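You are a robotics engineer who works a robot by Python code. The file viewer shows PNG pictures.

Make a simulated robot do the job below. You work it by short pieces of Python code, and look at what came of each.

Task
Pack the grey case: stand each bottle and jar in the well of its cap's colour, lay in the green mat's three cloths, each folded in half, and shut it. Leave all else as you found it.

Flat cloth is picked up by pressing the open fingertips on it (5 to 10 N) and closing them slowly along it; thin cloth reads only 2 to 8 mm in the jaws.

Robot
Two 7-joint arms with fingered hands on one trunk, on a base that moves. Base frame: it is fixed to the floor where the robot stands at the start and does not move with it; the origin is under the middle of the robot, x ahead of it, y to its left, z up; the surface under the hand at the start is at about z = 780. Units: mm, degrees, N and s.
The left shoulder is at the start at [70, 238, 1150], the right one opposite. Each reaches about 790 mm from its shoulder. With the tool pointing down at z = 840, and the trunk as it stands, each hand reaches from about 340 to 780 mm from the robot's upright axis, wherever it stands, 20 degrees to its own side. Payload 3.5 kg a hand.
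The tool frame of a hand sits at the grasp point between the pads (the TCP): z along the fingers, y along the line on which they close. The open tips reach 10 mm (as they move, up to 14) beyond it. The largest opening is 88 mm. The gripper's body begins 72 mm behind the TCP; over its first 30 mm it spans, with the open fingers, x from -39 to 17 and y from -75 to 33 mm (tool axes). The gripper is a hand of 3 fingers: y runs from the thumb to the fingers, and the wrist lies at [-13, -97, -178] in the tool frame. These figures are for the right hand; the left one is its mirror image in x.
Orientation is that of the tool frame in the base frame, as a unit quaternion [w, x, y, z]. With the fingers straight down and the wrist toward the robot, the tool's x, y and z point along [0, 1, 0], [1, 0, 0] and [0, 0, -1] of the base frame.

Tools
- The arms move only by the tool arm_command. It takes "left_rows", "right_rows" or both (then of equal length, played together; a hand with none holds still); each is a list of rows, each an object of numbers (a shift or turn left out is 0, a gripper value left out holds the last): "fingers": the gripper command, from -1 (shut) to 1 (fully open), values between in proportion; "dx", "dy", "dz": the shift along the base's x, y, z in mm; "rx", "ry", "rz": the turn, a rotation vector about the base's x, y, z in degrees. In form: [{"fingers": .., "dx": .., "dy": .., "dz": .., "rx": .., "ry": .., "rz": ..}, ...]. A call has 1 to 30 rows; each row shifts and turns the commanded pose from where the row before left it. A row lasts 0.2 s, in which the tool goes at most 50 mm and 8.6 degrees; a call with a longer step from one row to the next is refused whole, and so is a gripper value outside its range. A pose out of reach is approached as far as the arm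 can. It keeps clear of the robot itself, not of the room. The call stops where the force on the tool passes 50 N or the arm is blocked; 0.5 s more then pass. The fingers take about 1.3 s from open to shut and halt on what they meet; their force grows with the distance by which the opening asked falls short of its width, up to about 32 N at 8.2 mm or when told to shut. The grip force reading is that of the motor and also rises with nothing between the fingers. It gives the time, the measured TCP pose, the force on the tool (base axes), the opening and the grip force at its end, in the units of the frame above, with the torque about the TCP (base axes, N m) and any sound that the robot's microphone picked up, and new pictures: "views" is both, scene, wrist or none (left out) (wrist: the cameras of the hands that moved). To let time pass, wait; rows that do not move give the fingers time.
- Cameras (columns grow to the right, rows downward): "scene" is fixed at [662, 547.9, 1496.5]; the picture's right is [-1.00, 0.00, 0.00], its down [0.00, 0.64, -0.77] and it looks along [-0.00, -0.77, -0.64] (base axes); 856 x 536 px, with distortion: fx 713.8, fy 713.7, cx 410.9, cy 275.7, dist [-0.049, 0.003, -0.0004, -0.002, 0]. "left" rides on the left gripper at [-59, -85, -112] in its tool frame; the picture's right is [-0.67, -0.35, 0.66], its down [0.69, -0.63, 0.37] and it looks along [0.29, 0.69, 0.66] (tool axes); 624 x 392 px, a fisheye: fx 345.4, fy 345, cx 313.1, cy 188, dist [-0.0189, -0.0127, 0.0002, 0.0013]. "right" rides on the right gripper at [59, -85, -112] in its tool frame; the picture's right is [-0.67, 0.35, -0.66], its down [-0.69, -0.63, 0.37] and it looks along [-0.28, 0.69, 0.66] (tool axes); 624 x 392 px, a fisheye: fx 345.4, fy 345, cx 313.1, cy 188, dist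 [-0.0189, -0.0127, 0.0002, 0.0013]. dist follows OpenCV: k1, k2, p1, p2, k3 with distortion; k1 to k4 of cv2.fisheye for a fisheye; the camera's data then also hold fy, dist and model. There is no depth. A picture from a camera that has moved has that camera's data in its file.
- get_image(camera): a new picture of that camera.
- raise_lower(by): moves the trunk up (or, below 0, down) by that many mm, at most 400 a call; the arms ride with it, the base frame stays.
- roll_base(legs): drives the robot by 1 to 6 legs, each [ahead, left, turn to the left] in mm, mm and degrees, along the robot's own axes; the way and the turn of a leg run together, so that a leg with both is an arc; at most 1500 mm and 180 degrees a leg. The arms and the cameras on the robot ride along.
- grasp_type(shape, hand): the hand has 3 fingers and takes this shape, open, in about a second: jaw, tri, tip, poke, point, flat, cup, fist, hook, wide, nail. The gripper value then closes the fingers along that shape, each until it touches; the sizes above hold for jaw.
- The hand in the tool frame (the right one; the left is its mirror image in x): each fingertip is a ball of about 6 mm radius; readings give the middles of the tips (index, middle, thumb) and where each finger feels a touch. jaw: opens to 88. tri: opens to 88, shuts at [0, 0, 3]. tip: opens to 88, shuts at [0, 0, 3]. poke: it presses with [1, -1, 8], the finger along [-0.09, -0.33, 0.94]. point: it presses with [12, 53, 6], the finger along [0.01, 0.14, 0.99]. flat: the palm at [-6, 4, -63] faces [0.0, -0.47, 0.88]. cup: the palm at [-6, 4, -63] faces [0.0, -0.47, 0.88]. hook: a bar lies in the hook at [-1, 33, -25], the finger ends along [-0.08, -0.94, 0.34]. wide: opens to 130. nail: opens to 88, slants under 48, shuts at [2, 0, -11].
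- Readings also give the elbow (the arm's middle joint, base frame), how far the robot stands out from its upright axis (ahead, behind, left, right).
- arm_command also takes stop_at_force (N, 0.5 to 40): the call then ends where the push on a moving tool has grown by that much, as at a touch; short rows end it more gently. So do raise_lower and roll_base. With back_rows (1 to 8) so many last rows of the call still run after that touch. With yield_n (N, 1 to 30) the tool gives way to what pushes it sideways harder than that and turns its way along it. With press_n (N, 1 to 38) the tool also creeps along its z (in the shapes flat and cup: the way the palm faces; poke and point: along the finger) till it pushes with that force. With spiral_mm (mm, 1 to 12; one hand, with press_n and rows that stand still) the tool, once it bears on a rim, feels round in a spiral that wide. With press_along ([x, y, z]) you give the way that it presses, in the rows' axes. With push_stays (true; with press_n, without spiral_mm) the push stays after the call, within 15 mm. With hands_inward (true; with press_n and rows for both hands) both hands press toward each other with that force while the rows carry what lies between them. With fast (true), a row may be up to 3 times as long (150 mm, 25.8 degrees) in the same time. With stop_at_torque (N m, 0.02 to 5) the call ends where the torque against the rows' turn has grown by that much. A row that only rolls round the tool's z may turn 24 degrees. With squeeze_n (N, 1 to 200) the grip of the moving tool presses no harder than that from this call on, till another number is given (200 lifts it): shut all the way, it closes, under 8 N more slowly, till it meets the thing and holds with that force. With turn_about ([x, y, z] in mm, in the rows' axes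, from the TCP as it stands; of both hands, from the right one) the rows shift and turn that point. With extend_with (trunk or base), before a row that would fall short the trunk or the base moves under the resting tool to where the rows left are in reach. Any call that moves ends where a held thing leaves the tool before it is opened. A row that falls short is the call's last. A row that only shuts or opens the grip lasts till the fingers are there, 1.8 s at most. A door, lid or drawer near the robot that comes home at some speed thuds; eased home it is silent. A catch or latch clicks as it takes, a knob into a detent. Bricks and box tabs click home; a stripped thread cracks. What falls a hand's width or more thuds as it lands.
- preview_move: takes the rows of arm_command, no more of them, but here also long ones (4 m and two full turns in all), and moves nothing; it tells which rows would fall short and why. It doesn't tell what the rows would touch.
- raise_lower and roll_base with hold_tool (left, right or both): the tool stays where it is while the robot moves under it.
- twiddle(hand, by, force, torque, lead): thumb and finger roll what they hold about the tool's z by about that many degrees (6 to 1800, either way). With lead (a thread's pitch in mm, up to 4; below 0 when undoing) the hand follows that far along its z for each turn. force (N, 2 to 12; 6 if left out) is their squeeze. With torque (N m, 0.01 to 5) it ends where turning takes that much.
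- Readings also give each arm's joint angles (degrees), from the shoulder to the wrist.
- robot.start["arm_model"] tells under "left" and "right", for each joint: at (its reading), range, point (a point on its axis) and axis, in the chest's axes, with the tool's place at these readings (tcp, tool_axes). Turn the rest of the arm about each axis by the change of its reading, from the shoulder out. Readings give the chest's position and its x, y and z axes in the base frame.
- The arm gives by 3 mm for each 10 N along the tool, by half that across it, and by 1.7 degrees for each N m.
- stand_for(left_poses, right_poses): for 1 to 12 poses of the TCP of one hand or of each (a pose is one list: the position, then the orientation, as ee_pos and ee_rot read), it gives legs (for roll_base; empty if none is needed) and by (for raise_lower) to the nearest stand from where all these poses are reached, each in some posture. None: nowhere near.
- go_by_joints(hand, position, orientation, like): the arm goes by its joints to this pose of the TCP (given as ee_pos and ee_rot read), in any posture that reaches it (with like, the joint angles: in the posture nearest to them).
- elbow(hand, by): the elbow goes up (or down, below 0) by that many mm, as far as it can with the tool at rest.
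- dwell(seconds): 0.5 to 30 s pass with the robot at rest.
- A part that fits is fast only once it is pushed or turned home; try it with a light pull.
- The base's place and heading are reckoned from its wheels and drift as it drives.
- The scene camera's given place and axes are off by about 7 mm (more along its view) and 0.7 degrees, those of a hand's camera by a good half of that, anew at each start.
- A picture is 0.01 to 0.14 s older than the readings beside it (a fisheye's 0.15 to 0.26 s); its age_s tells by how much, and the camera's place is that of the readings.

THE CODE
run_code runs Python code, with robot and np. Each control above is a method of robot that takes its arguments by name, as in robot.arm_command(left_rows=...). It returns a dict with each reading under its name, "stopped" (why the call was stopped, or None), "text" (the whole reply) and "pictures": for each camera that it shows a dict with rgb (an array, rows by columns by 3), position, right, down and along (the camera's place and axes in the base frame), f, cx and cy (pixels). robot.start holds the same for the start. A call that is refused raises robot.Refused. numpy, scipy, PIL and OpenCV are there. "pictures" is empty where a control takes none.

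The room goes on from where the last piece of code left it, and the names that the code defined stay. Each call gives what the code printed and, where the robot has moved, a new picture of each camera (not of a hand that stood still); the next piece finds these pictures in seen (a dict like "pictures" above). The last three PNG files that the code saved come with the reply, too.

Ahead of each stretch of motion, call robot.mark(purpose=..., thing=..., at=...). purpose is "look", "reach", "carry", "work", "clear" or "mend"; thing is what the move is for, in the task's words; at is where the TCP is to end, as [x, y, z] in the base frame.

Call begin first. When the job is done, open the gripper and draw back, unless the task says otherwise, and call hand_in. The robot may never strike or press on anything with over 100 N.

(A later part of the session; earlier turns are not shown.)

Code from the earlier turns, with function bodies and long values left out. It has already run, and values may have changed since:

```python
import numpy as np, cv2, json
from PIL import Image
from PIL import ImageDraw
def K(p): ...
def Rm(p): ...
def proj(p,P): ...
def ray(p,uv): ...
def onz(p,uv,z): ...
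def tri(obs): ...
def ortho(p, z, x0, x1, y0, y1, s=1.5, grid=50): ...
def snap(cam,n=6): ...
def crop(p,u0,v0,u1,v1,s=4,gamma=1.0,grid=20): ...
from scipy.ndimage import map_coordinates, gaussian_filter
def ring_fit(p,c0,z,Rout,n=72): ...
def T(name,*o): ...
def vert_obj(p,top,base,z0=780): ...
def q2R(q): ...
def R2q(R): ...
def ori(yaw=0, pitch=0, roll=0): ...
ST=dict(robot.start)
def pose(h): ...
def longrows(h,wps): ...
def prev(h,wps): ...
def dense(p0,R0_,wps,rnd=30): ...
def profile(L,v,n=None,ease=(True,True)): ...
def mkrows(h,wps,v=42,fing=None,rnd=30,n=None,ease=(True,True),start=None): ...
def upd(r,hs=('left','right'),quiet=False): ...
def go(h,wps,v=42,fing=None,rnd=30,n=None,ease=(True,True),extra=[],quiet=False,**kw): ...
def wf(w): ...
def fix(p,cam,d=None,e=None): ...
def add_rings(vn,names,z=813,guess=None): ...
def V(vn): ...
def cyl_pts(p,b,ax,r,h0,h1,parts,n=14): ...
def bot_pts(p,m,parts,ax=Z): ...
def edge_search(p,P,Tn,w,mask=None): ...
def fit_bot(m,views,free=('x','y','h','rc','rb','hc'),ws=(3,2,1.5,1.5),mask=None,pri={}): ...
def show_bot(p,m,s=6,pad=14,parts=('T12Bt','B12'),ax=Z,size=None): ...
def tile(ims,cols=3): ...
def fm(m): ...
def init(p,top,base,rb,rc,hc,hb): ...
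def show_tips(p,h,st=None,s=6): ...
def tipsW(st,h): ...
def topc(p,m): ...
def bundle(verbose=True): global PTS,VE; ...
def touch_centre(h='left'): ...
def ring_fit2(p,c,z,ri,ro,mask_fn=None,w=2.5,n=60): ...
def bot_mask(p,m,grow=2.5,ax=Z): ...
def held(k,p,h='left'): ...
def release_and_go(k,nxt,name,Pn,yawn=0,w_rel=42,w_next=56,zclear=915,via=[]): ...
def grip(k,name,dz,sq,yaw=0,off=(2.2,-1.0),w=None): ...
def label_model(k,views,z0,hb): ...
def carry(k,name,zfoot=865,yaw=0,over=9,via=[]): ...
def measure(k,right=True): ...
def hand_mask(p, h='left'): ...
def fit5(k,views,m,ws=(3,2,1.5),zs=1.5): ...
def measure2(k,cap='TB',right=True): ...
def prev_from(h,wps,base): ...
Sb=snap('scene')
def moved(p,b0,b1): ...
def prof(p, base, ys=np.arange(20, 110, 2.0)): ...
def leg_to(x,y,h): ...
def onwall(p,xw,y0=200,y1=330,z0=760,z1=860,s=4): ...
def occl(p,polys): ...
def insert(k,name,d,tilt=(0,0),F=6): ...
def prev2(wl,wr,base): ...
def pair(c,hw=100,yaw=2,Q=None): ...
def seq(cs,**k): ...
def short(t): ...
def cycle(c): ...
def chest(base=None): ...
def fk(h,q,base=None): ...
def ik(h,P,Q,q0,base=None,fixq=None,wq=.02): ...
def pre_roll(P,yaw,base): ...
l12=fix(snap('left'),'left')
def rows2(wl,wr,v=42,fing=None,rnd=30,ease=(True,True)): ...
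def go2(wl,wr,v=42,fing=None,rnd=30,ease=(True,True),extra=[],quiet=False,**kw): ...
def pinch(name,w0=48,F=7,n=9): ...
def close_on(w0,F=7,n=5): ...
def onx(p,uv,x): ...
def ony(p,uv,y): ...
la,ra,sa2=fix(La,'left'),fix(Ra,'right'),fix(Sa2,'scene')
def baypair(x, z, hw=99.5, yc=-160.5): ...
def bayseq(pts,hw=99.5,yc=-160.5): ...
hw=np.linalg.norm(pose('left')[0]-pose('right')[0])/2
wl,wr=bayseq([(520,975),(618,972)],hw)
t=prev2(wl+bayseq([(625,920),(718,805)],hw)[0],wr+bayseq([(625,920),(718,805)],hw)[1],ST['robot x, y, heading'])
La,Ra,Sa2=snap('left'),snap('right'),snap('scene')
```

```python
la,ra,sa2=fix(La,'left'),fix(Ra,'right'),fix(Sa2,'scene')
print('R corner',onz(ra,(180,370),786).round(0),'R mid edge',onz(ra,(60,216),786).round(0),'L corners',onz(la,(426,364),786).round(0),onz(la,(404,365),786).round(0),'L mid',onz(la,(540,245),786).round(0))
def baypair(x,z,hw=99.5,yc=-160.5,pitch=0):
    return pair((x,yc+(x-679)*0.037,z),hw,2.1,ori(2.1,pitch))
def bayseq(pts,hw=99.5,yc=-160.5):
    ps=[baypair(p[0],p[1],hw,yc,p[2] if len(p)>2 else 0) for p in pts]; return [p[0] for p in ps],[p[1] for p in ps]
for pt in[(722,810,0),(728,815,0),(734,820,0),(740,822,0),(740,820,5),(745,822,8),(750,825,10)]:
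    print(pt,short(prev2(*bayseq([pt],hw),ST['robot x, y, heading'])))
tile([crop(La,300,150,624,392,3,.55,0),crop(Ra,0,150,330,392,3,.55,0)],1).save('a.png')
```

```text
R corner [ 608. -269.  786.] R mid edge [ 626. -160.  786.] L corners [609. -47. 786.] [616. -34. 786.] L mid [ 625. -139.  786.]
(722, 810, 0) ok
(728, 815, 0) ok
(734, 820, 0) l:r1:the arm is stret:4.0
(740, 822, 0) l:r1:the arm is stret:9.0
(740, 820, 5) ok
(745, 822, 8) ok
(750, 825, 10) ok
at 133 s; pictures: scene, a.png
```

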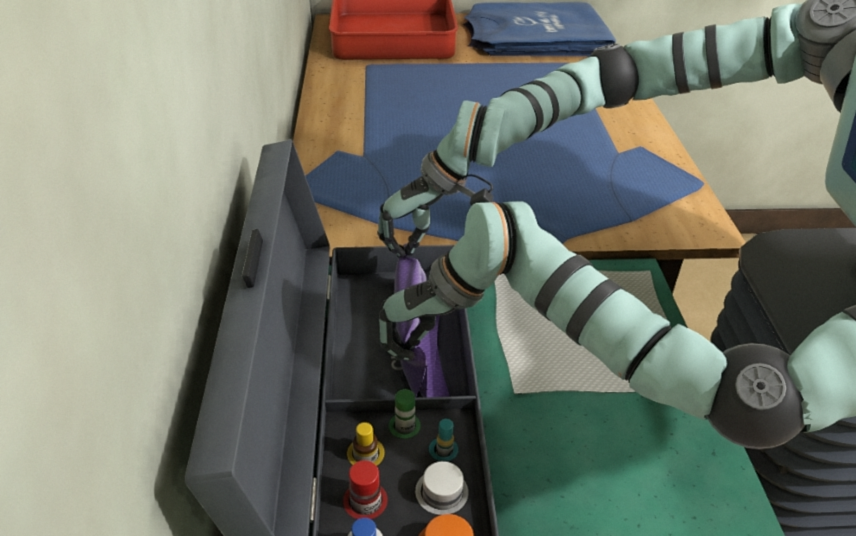

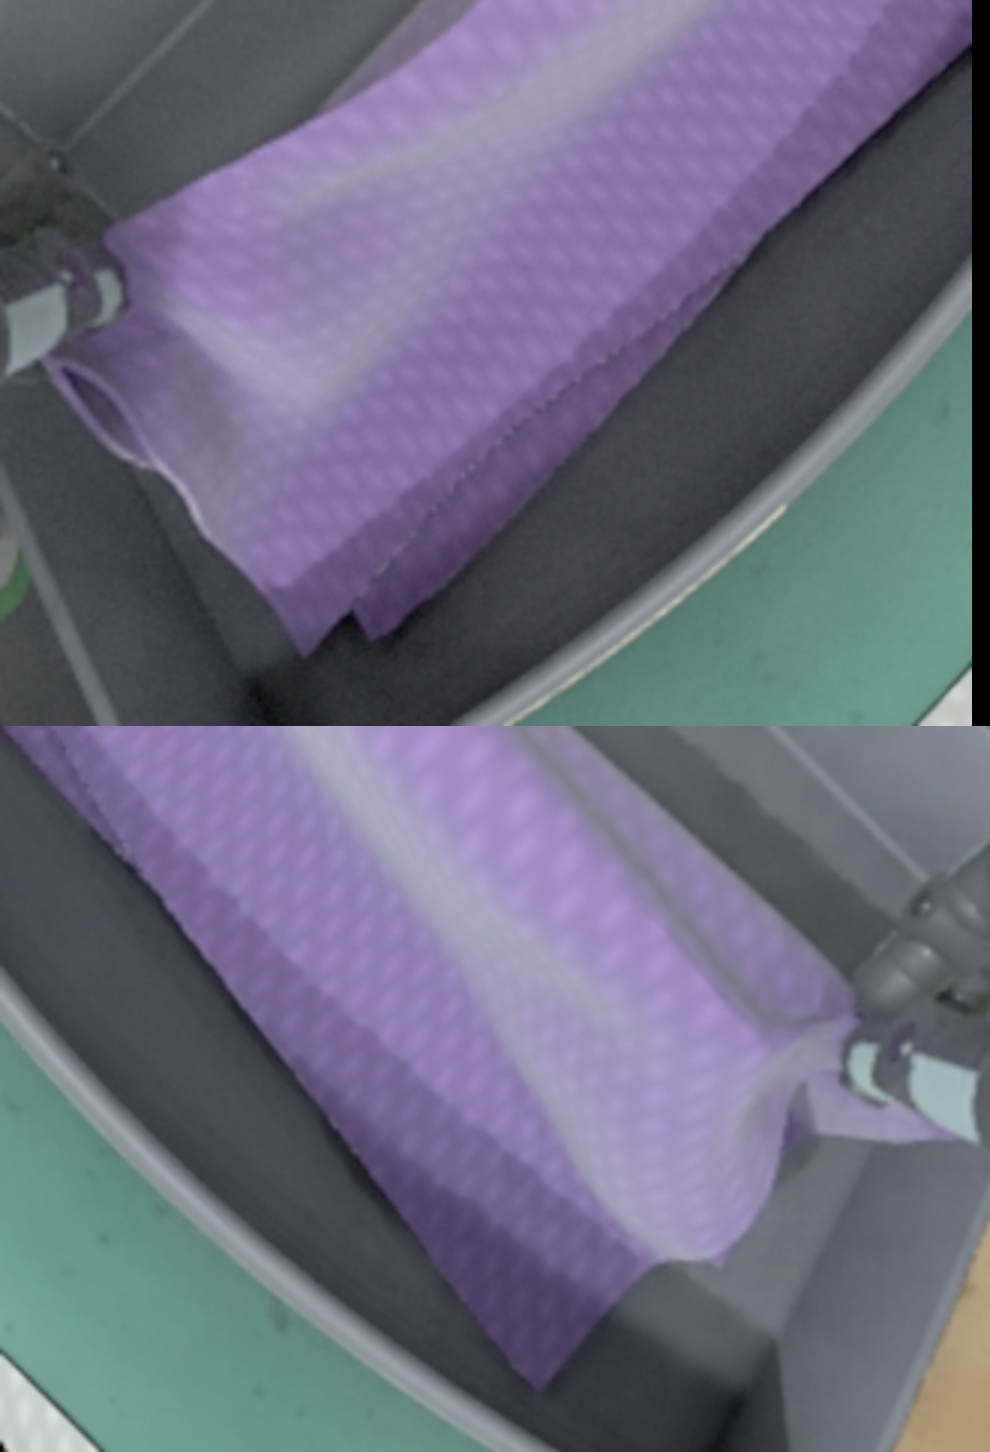

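```python
r=go2(*bayseq([(705,838,2),(734,818,4)],hw),v=14,rnd=20)
La,Ra,Sa2=snap('left'),snap('right'),snap('scene')
crop(Sa2,300,200,500,430,4,.6,20).save('a.png')
tile([crop(La,260,100,624,392,2,.55,0),crop(Ra,0,100,364,392,2,.55,0)],2).save('b.png')
```

```text
left t 135.2 pos [731.0, -59.6, 817.9] roll,pitch,yaw [-0.1  3.8  1.9] F [0.2, -1.7, -0.6] w 0.0 g 32.5 q [76.6, 9.6, -49.8, 30.4, 45.4, -56.8, 59.0] elb [362.0, 69.0, 1048.0]
right t 135.2 pos [738.6, -258.0, 817.4] roll,pitch,yaw [0.3 4.  2.1] F [0.0, 2.6, 0.7] w 3.0 g 32.2 q [71.0, 24.8, -53.7, 45.1, 53.4, -56.3, 55.4] elb [371.0, -400.0, 1040.0]
  stopped: None {"left joints allow a turn about the tool's z of": [20.0, -10.0], "right joints allow a turn about the tool's z of": [30.0, -30.0]}
at 135 s; pictures: scene, right, left, a.png, b.png
```

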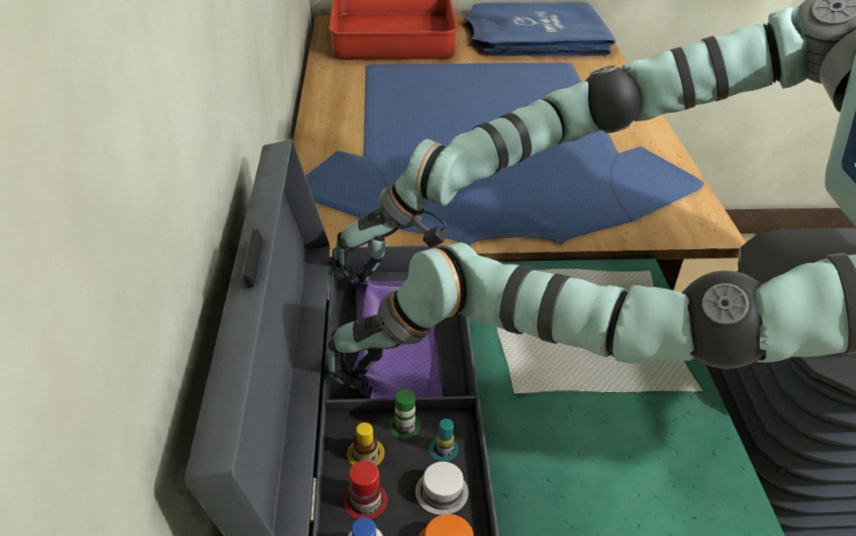

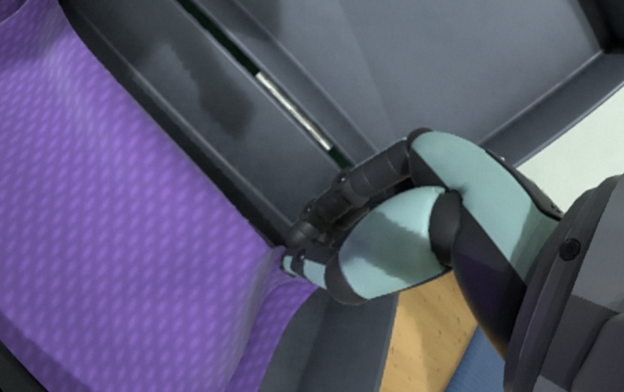

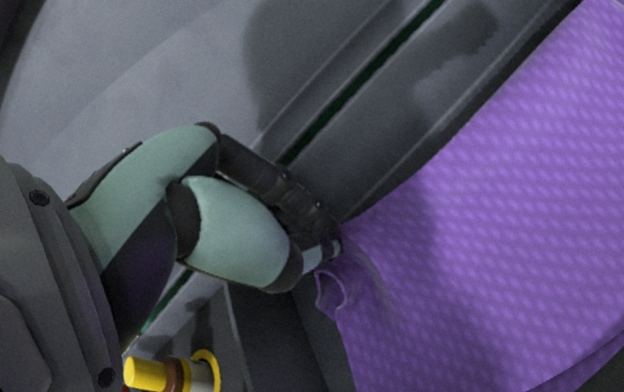

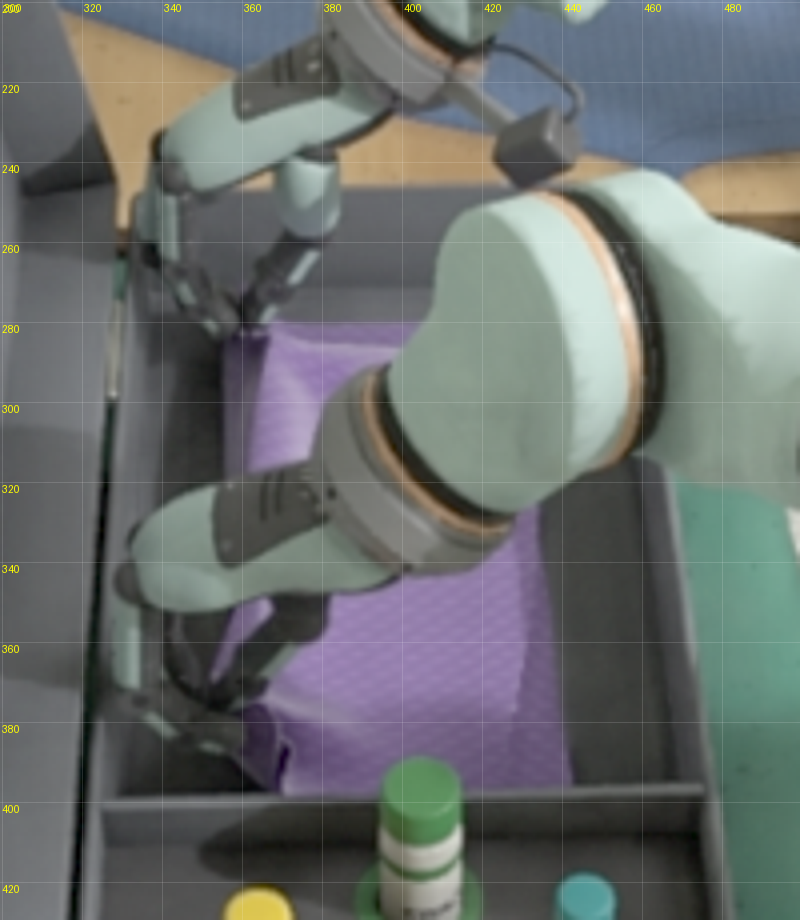

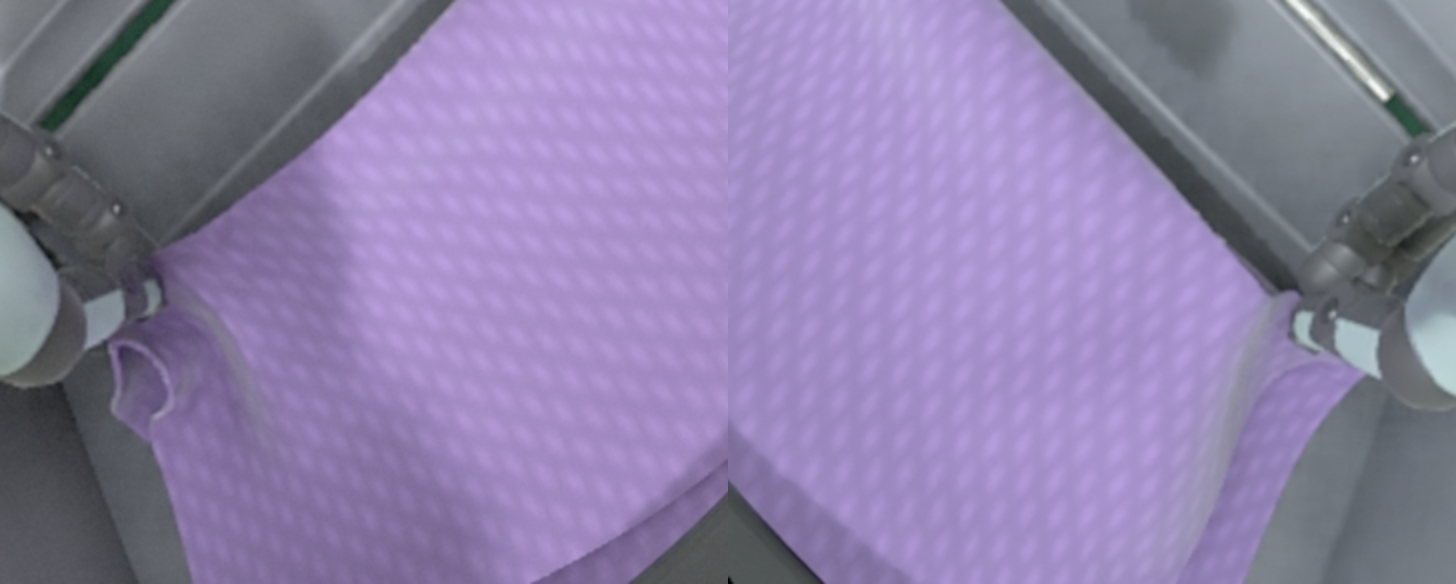

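```python
def let_go(name,w=18):
    P,_=pose('left'); robot.mark(purpose='clear',thing=name,at=[float(P[0])-20,float(P[1]),890.])
    rows=[dict(fingers=wf(w))]; upd(robot.arm_command(left_rows=rows,right_rows=rows))
    return go2(*bayseq([(P[0]+2,850,3),(700,895,0)],hw),v=25,rnd=20,fing=[wf(w),wf(48)])
r=let_go('purple cloth')
La,Ra,Sa2=snap('left'),snap('right'),snap('scene')
tile([ortho(fix(La,'left'),790,570,790,-320,0,2.2),ortho(fix(Ra,'right'),790,570,790,-320,0,2.2)],2).point(lambda v:255*(v/255)**.6).save('a.png')
```

```text
left t 137.3 pos [729.1, -59.4, 818.4] roll,pitch,yaw [-0.2  4.2  2.2] F [-9.3, -0.7, 0.7] w 18.9 g 0.1 q [76.4, 9.6, -50.0, 30.7, 44.9, -56.7, 59.7] elb [361.0, 69.0, 1047.0]
right t 137.3 pos [737.4, -258.1, 818.5] roll,pitch,yaw [0.2 4.2 2.2] F [-1.5, 2.0, 0.5] w 20.0 g 0.0 q [71.1, 24.6, -53.7, 44.7, 53.4, -56.0, 55.2] elb [371.0, -399.0, 1040.0]
  stopped: None {'left_mean force': [-4.84, -1.41, 0.39], 'left_touch': [None, [10.1, 38.3, -15.2], None], 'right_mean force': [-0.6, 2.01, 0.94], 'right_touch': [None, [-9.4, 39.7, -14.5], None], "left joints allow a turn about the tool's z of": [20.0, -10.0], "right joints allow a turn about the tool's z of": [30.0, -20.0]}
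left t 139.5 pos [697.9, -61.1, 894.3] roll,pitch,yaw [ 0.3 -0.3  1.8] F [0.6, -0.8, -1.7] w 47.4 g 0.0 q [74.4, 17.8, -43.2, 56.0, 54.2, -84.5, 69.2] elb [365.0, 115.0, 1052.0]
right t 139.5 pos [704.7, -259.0, 893.8] roll,pitch,yaw [ 0.  -0.2  1.9] F [0.2, 0.9, 0.2] w 46.2 g 0.1 q [72.1, 33.8, -50.6, 65.3, 64.4, -78.2, 65.7] elb [371.0, -443.0, 1065.0]
  stopped: None {"left joints allow a turn about the tool's z of": [60.0, -40.0], "right joints allow a turn about the tool's z of": [60.0, -60.0]}
at 140 s; pictures: scene, right, left, a.png
```

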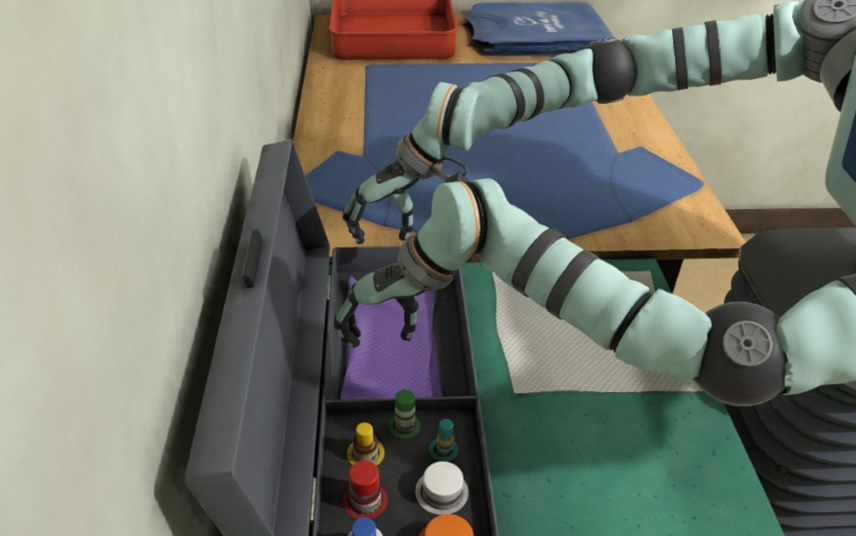

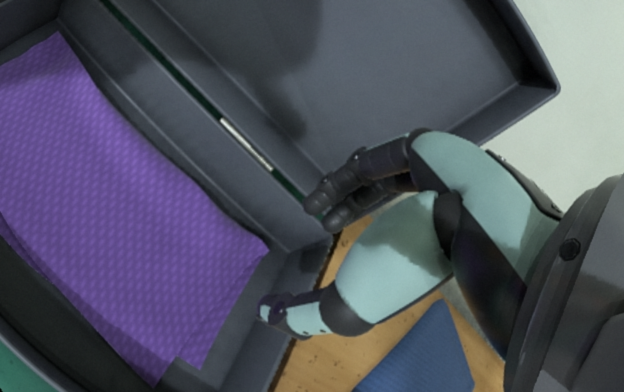

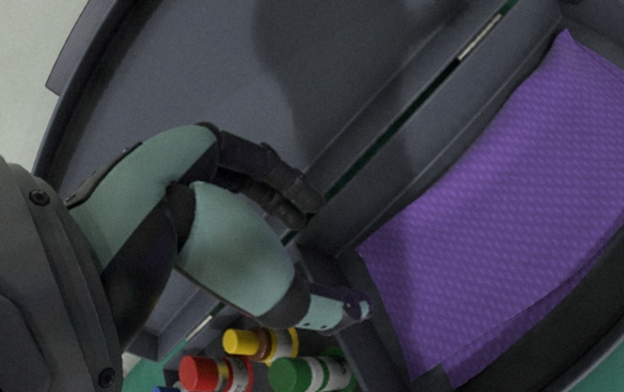

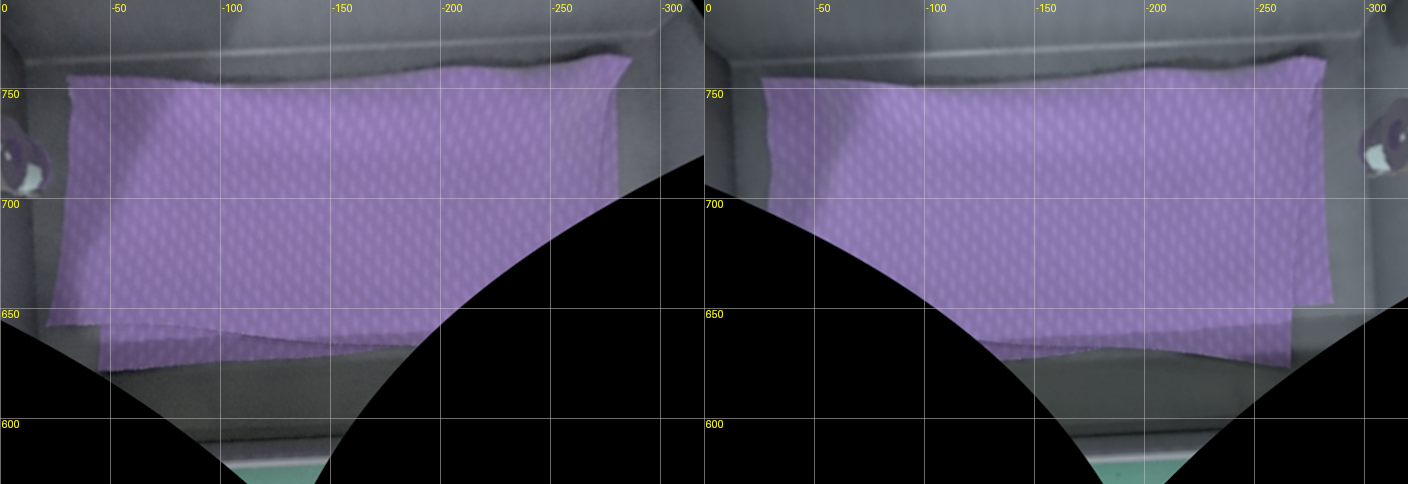

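```python
la,ra=fix(La,'left'),fix(Ra,'right'); G=lambda im,g=.55:im.point(lambda v:255*(v/255)**g)
tile([G(ortho(la,786.5,590,700,-130,0,5,10)),G(ortho(ra,786.5,590,700,-320,-190,5,10)),G(ortho(la,836,570,680,-130,0,5,10)),G(ortho(ra,836,570,680,-320,-190,5,10))],2).save('a.png')
d=np.abs(Sa2['rgb'].astype(int)-Sb['rgb'].astype(int))
for nm,box in(('lid tab',(235,225,270,290)),('divider',(325,392,385,410)),('hinge',(305,470,325,525))):
    u0,v0,u1,v1=box; a=Sb['rgb'][v0:v1,u0:u1].mean(2).astype(np.float32); b=Sa2['rgb'][v0:v1,u0:u1].mean(2).astype(np.float32); print(nm,np.round(cv2.phaseCorrelate(a,b)[0],2))
```

```text
lid tab [-0.03 -0.08]
divider [ 0.07 -0.68]
hinge [-0.12 -0.02]
at 140 s; pictures: a.png
```

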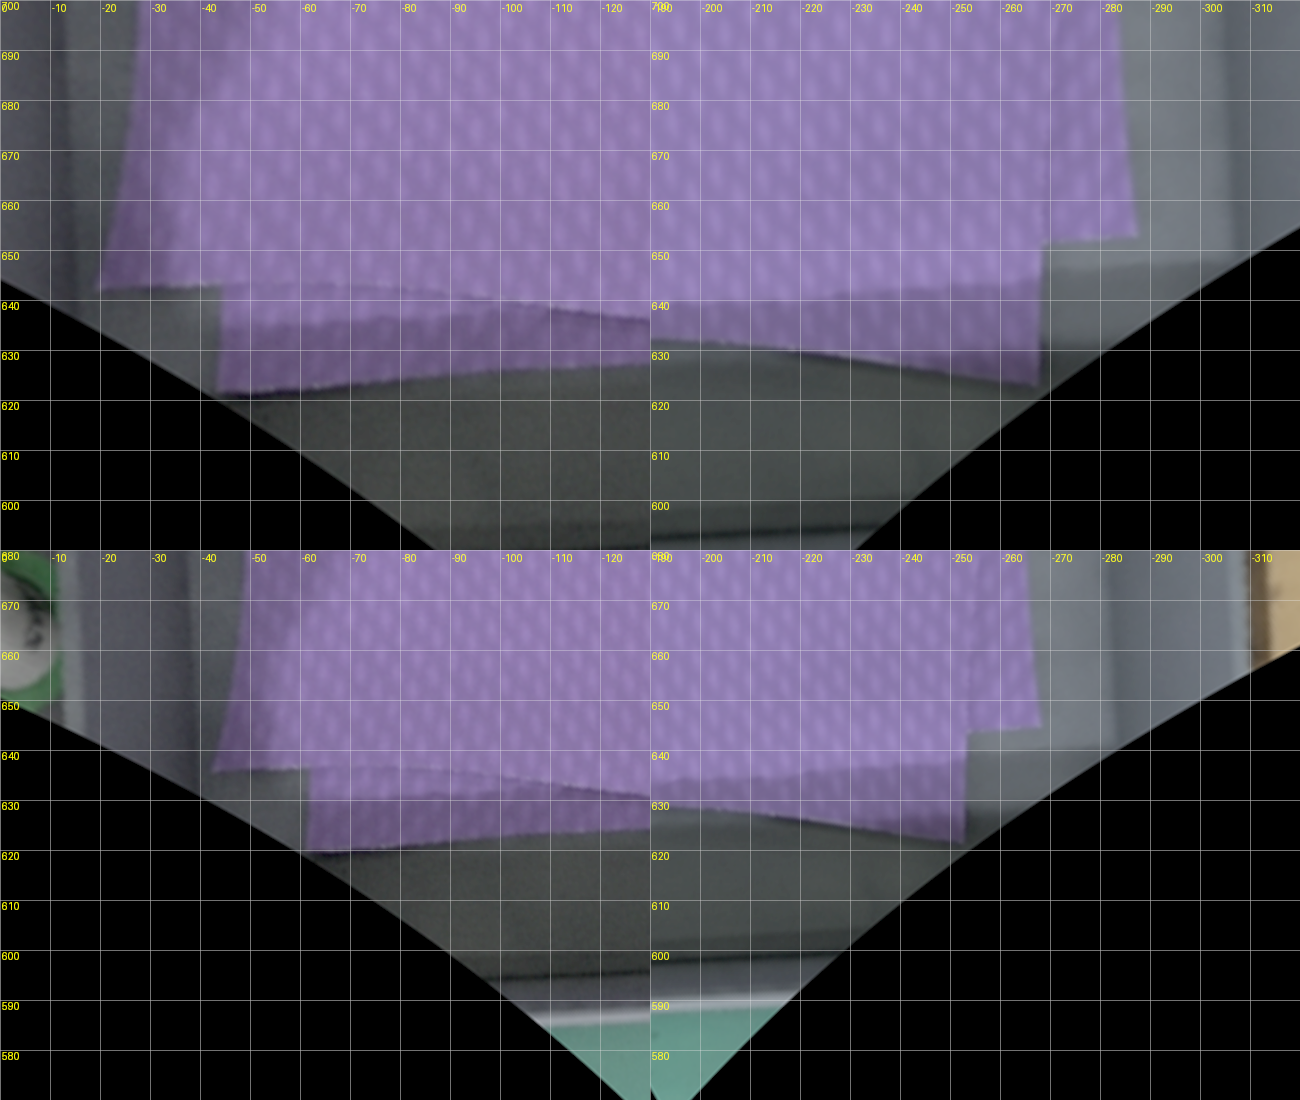

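```python
Qm=ori(2,-15)
wl=[((630,-62,860),Qm),((621,-62,835),Qm),((621,-62,801),Qm)]; wr=[((634,-254,860),Qm),((625,-254,835),Qm),((625,-254,801),Qm)]
t=prev2(wl,wr,ST['robot x, y, heading']); print(t)
if 'every row' in t:
    robot.mark(purpose='mend',thing='purple cloth',at=[625.,-254.,797.])
    r=go2(wl[:1]+[((624,-62,848),Qm)],wr[:1]+[((628,-254,848),Qm)],v=30,fing=wf(5),rnd=15)
    r=go2(wl[1:],wr[1:],v=10,rnd=10,stop_at_force=6)
    La,Ra=snap('left'),snap('right'); print(r['left_fingertips'],r['right_fingertips'])
    tile([crop(La,200,100,624,392,2,.55,0),crop(Ra,0,100,424,392,2,.55,0)],2).save('b.png')
```

```text
every row is in reach
left t 141.1 pos [623.4, -61.8, 847.9] roll,pitch,yaw [  0.1 -14.9   2.3] F [0.7, -1.6, -0.4] w 5.5 g 0.0 q [67.6, 18.9, -42.5, 65.0, 67.2, -100.5, 77.1] elb [350.0, 131.0, 1020.0]
right t 141.1 pos [627.5, -253.8, 848.5] roll,pitch,yaw [ -0.1 -15.2   1.9] F [-0.8, 1.3, 1.4] w 4.1 g 0.0 q [67.4, 34.9, -51.3, 73.1, 77.5, -93.0, 73.2] elb [360.0, -455.0, 1044.0]
  stopped: None {"left joints allow a turn about the tool's z of": [70.0, -50.0], "right joints allow a turn about the tool's z of": [70.0, -70.0]}
left t 144.2 pos [621.2, -61.3, 801.2] roll,pitch,yaw [  0.2 -14.9   1.8] F [-0.7, 0.9, 0.7] w 4.8 g 0.0 q [64.8, 17.1, -44.7, 60.6, 62.0, -92.2, 72.8] elb [342.0, 126.0, 1004.0]
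right t 144.2 pos [624.4, -254.5, 801.3] roll,pitch,yaw [ -0.2 -14.8   1.9] F [0.1, -1.1, 2.1] w 3.7 g 0.1 q [63.7, 32.6, -52.8, 70.0, 71.3, -86.1, 70.4] elb [351.0, -450.0, 1022.0]
  stopped: None {"left joints allow a turn about the tool's z of": [60.0, -40.0], "right joints allow a turn about the tool's z of": [60.0, -70.0]}
[[-4.9, 9.6, 2.9], [9.1, 7.9, 2.7], [-0.5, -8.9, 2.1]] [[5.3, 8.0, 3.1], [-9.4, 7.5, 2.8], [0.5, -8.6, 2.8]]
at 144 s; pictures: scene, right, left, b.png
```

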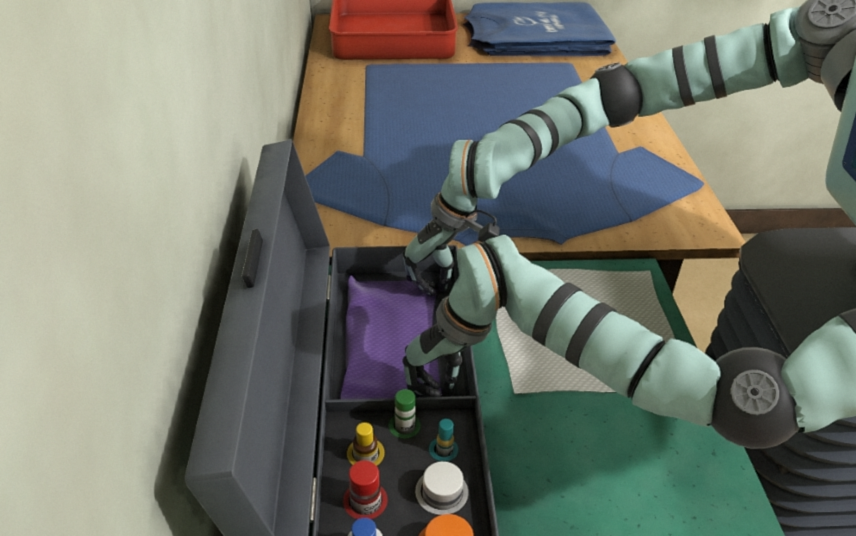

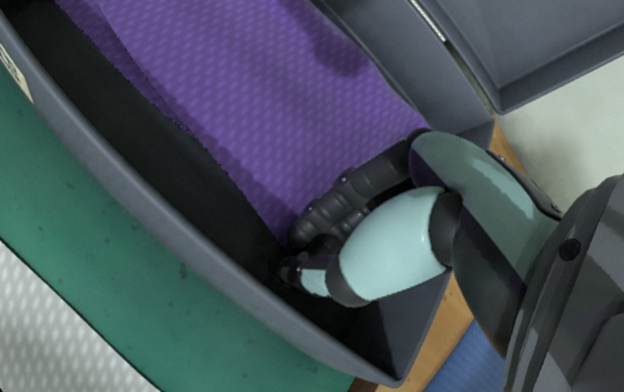

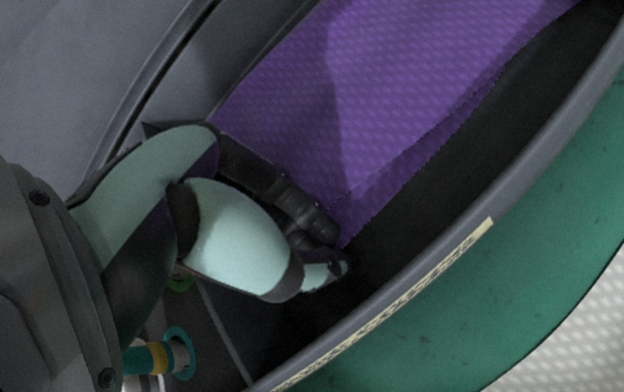

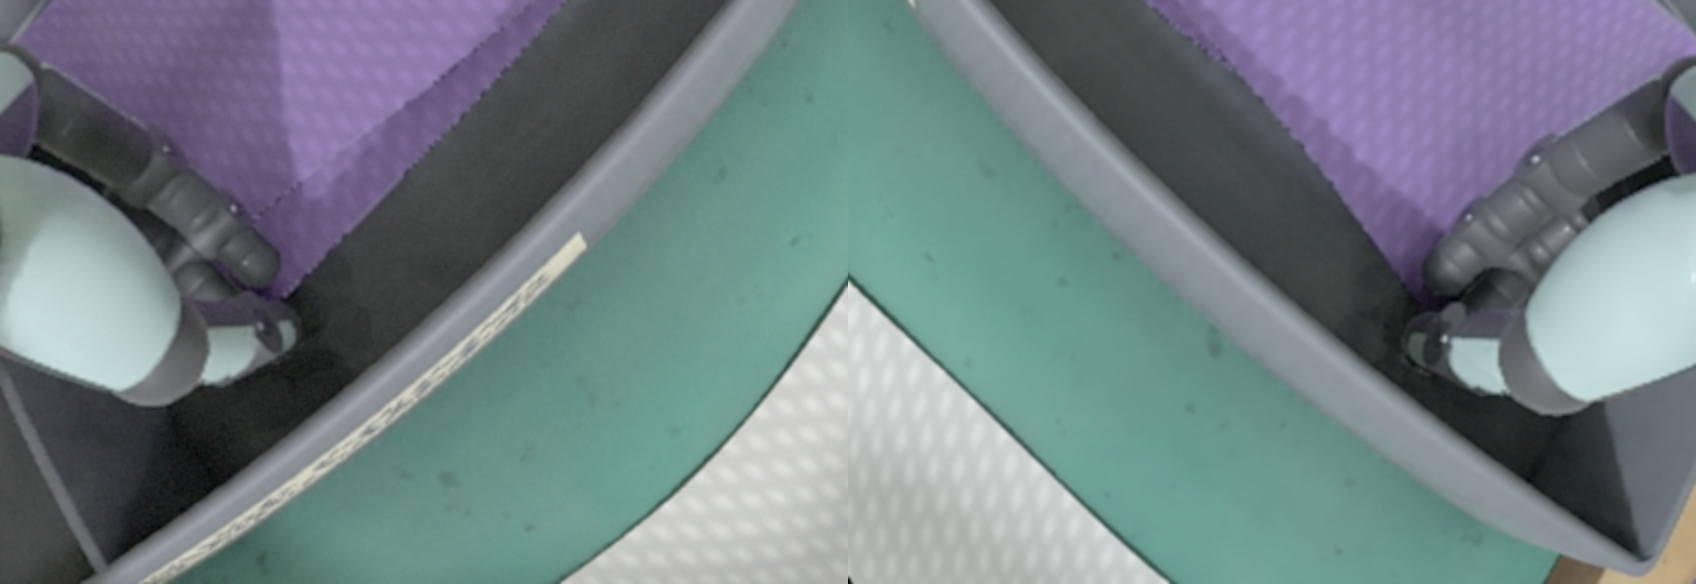

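```python
robot.mark(purpose='mend',thing='purple cloth',at=[640.,-268.,797.])
pre=[dict(dz=-1.5),dict(dz=-1.5)]+[dict(dz=0.)]*3
r=upd(robot.arm_command(left_rows=pre+[dict(dz=0.)]*8,right_rows=pre+[dict(dx=15/8,dy=-14/8,rz=7/8)]*8,press_n=5,press_along=[0,0,-1]))
La,Ra=snap('left'),snap('right'); la,ra=fix(La,'left'),fix(Ra,'right')
tile([G(ortho(la,787,590,790,-320,0,2.2)),G(ortho(ra,787,590,790,-320,0,2.2))],2).save('a.png')
```

```text
left t 147.3 pos [621.3, -60.9, 798.1] roll,pitch,yaw [  0. -15.   2.] F [1.9, 2.5, 3.8] w 5.5 g 0.1 q [65.0, 16.6, -44.7, 58.9, 61.6, -91.0, 71.8] elb [342.0, 123.0, 1004.0]
right t 147.3 pos [638.3, -266.3, 798.0] roll,pitch,yaw [  0.2 -14.5   9. ] F [-3.9, -0.6, 6.1] w 3.7 g 0.1 q [64.2, 32.2, -51.6, 64.0, 73.0, -80.2, 55.8] elb [353.0, -448.0, 1024.1]
  stopped: None {"left joints allow a turn about the tool's z of": [60.0, -40.0], "right joints allow a turn about the tool's z of": [70.0, -50.0]}
at 147 s; pictures: scene, right, left, a.png
```

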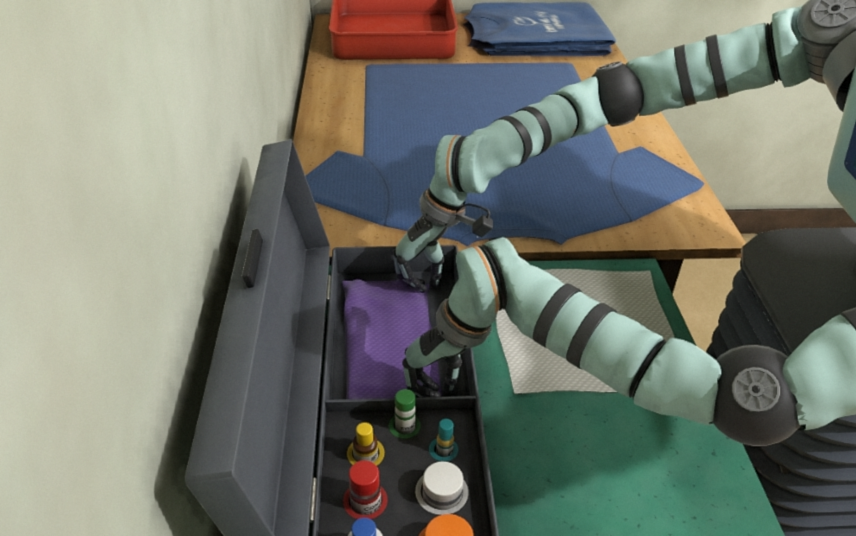

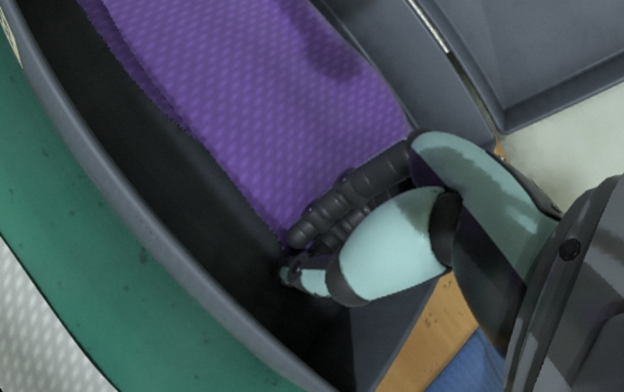

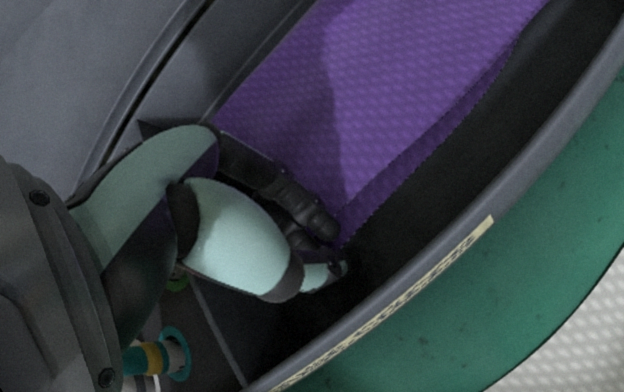

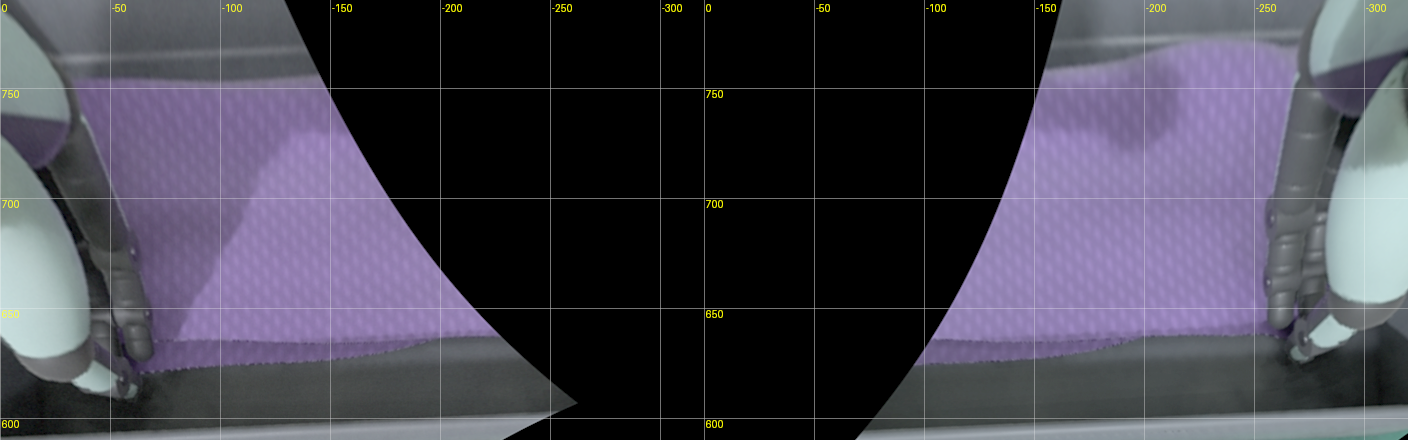

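```python
PL,RL=pose('left');PR,RR=pose('right')
robot.mark(purpose='clear',thing='purple cloth',at=[float(PL[0]),float(PL[1]),890.])
r=go2([((PL[0],PL[1],845),RL),((612,-70,895),ori(1.5))],[((PR[0],PR[1],845),RR),((618,-268,895),ori(1.5))],v=25,rnd=20,fing=[wf(5),wf(30)])
La,Ra=snap('left'),snap('right'); la,ra=fix(La,'left'),fix(Ra,'right')
tile([G(ortho(la,787,590,790,-320,0,2.2)),G(ortho(ra,787,590,790,-320,0,2.2))],2).save('a.png')
# edge of the flat white and purple cloths: look for the kinks of the cloth's mesh
def edge_prof(p,ys,x0,z=781.5,w=10):
    out=[]
    for y in ys:
        xs=np.arange(x0-w,x0+w,.1); uv=proj(p,np.c_[xs,np.full(len(xs),y),np.full(len(xs),z)])
        im=p['rgb'].astype(float); v=map_coordinates(im[...,0]-.6*im[...,1],[uv[:,1],uv[:,0]],order=1)
        g=gaussian_filter(v,7,order=1); out.append(xs[np.argmax(np.abs(g))])
    return np.array(out)
ys=np.arange(210,-30,-1.); e=edge_prof(l12,ys,520); e=gaussian_filter(e,1.5); sl=np.gradient(e)
im=Image.new('RGB',(1250,500),'white'); dr=ImageDraw.Draw(im)
dr.line([(i*5,250-(v-520)*30) for i,v in enumerate(e)],fill='black'); dr.line([(i*5,380-v*600) for i,v in enumerate(gaussian_filter(sl,1.5))],fill='red')
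for i in range(0,250,10): dr.text((i*5,2),str(int(210-i)),fill='blue')
im.save('b.png')
```

```text
left t 149.3 pos [611.8, -71.1, 892.4] roll,pitch,yaw [-0.2 -0.1  1.5] F [0.4, 1.4, -1.8] w 29.6 g 0.1 q [63.0, 23.2, -43.0, 85.7, 57.1, -103.3, 86.8] elb [338.0, 160.0, 1006.0]
right t 149.3 pos [619.1, -270.7, 892.6] roll,pitch,yaw [-0.2 -0.2  1.5] F [1.4, -1.0, 0.1] w 27.8 g 0.0 q [62.2, 43.8, -49.0, 93.8, 65.4, -91.6, 82.9] elb [337.0, -505.0, 1043.0]
  stopped: None {"left joints allow a turn about the tool's z of": [110.0, -80.0], "right joints allow a turn about the tool's z of": [70.0, -110.0]}
at 149 s; pictures: scene, right, left, a.png, b.png
```

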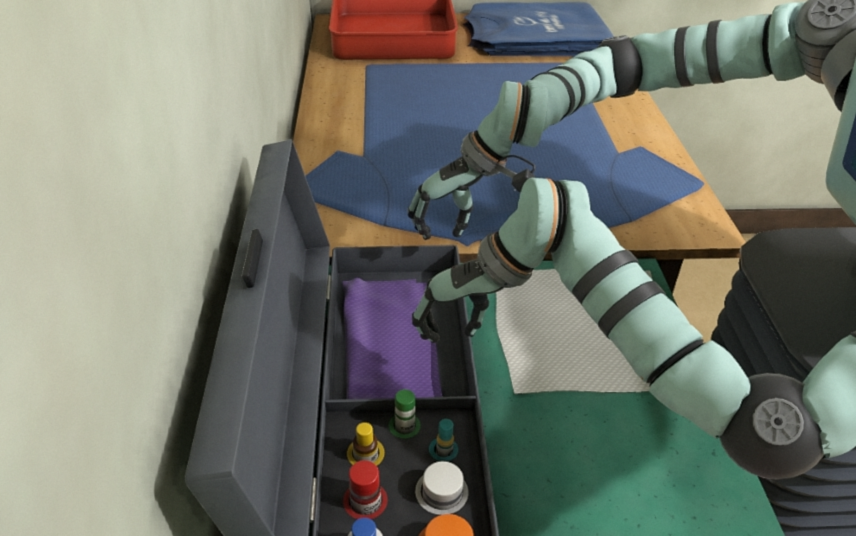

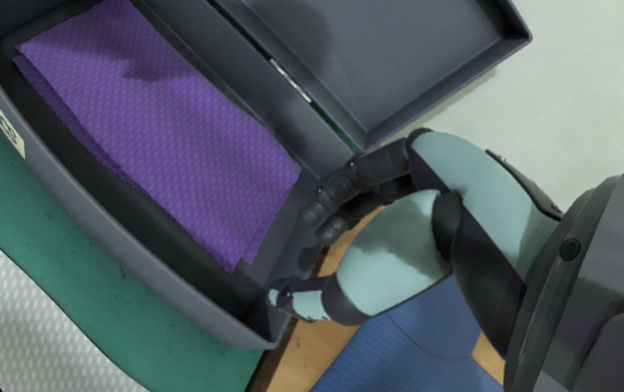

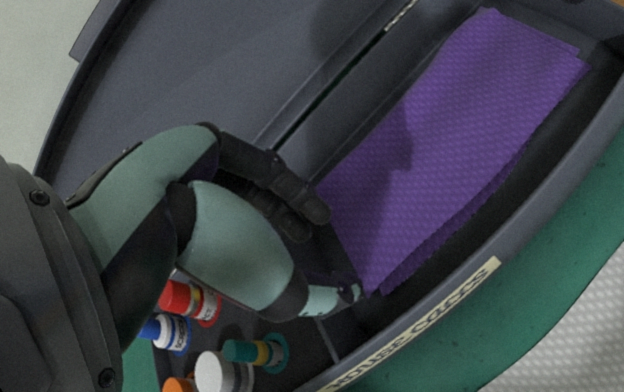

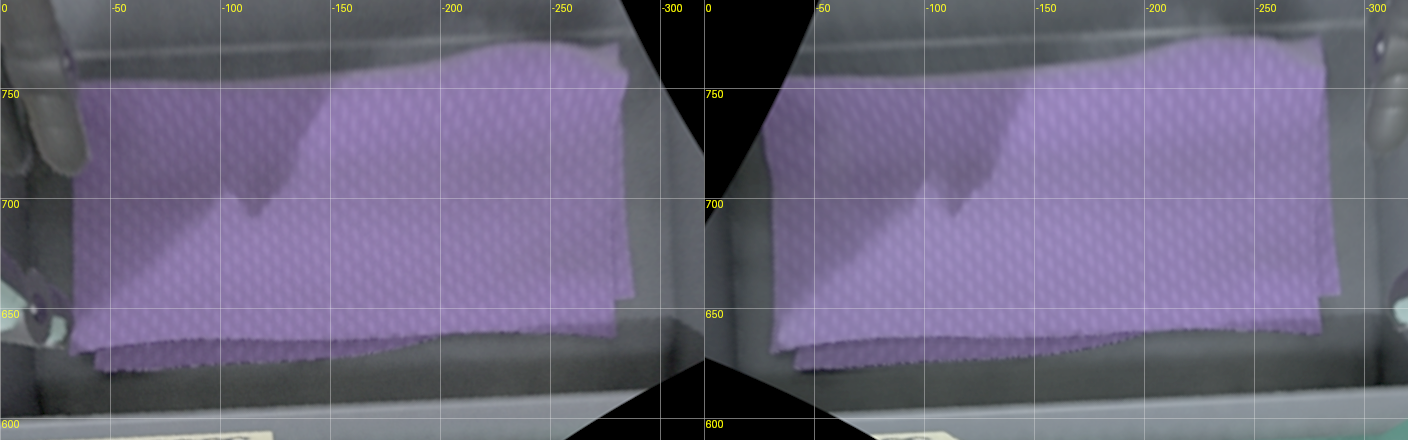

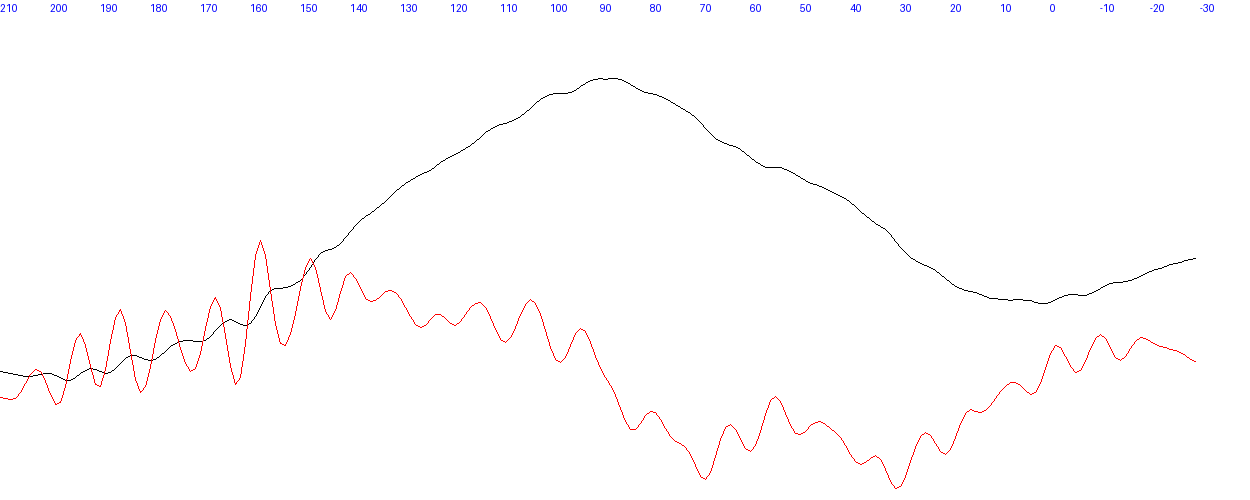

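```python
Qw=ori(1.8)
wl=[((430,-96,885),Qw),((402,-97,835),Qw),((402,-97,797),Qw)]; wr=[((436,-297,885),Qw),((408.5,-298,835),Qw),((408.5,-298,797),Qw)]
t=prev2(wl,wr,ST['robot x, y, heading']); print(t)
if 'every row' in t:
    robot.mark(purpose='reach',thing='white cloth',at=[402.,-97.,791.])
    r=go2(wl,wr,v=38,fing=wf(32),rnd=30)
    print(r['left_fingertips'],r['right_fingertips'])
    Lb,Rb,Sb2=snap('left'),snap('right'),snap('scene')
    tile([ortho(fix(p,c),781.5,250,560,-350,-40,1.7) for p,c in((Lb,'left'),(Rb,'right'),(Sb2,'scene'))],3).save('a.png')
```

```text
every row is in reach
left t 151.5 pos [402.0, -96.4, 796.6] roll,pitch,yaw [0.2 0.  1.8] F [-0.5, 0.7, -0.3] w 31.4 g 0.1 q [41.9, 24.7, -62.6, 119.6, 48.6, -124.8, 120.3] elb [252.0, 190.0, 917.0]
right t 151.5 pos [408.2, -297.1, 796.7] roll,pitch,yaw [ 0.  -0.2  1.6] F [1.6, -0.5, -1.5] w 30.3 g 0.1 q [35.9, 56.4, -58.6, 132.9, 45.0, -98.9, 108.8] elb [228.0, -587.0, 992.0]
  stopped: None {"left joints allow a turn about the tool's z of": [320.0, -40.0], "right joints allow a turn about the tool's z of": [70.0, -60.0]}
[[-5.1, 22.2, 3.4], [9.5, 21.9, 3.1], [0.3, -20.9, 2.3]] [[5.2, 21.6, 3.5], [-9.5, 22.5, 4.4], [-0.7, -22.4, 2.8]]
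at 152 s; pictures: scene, right, left, a.png
```

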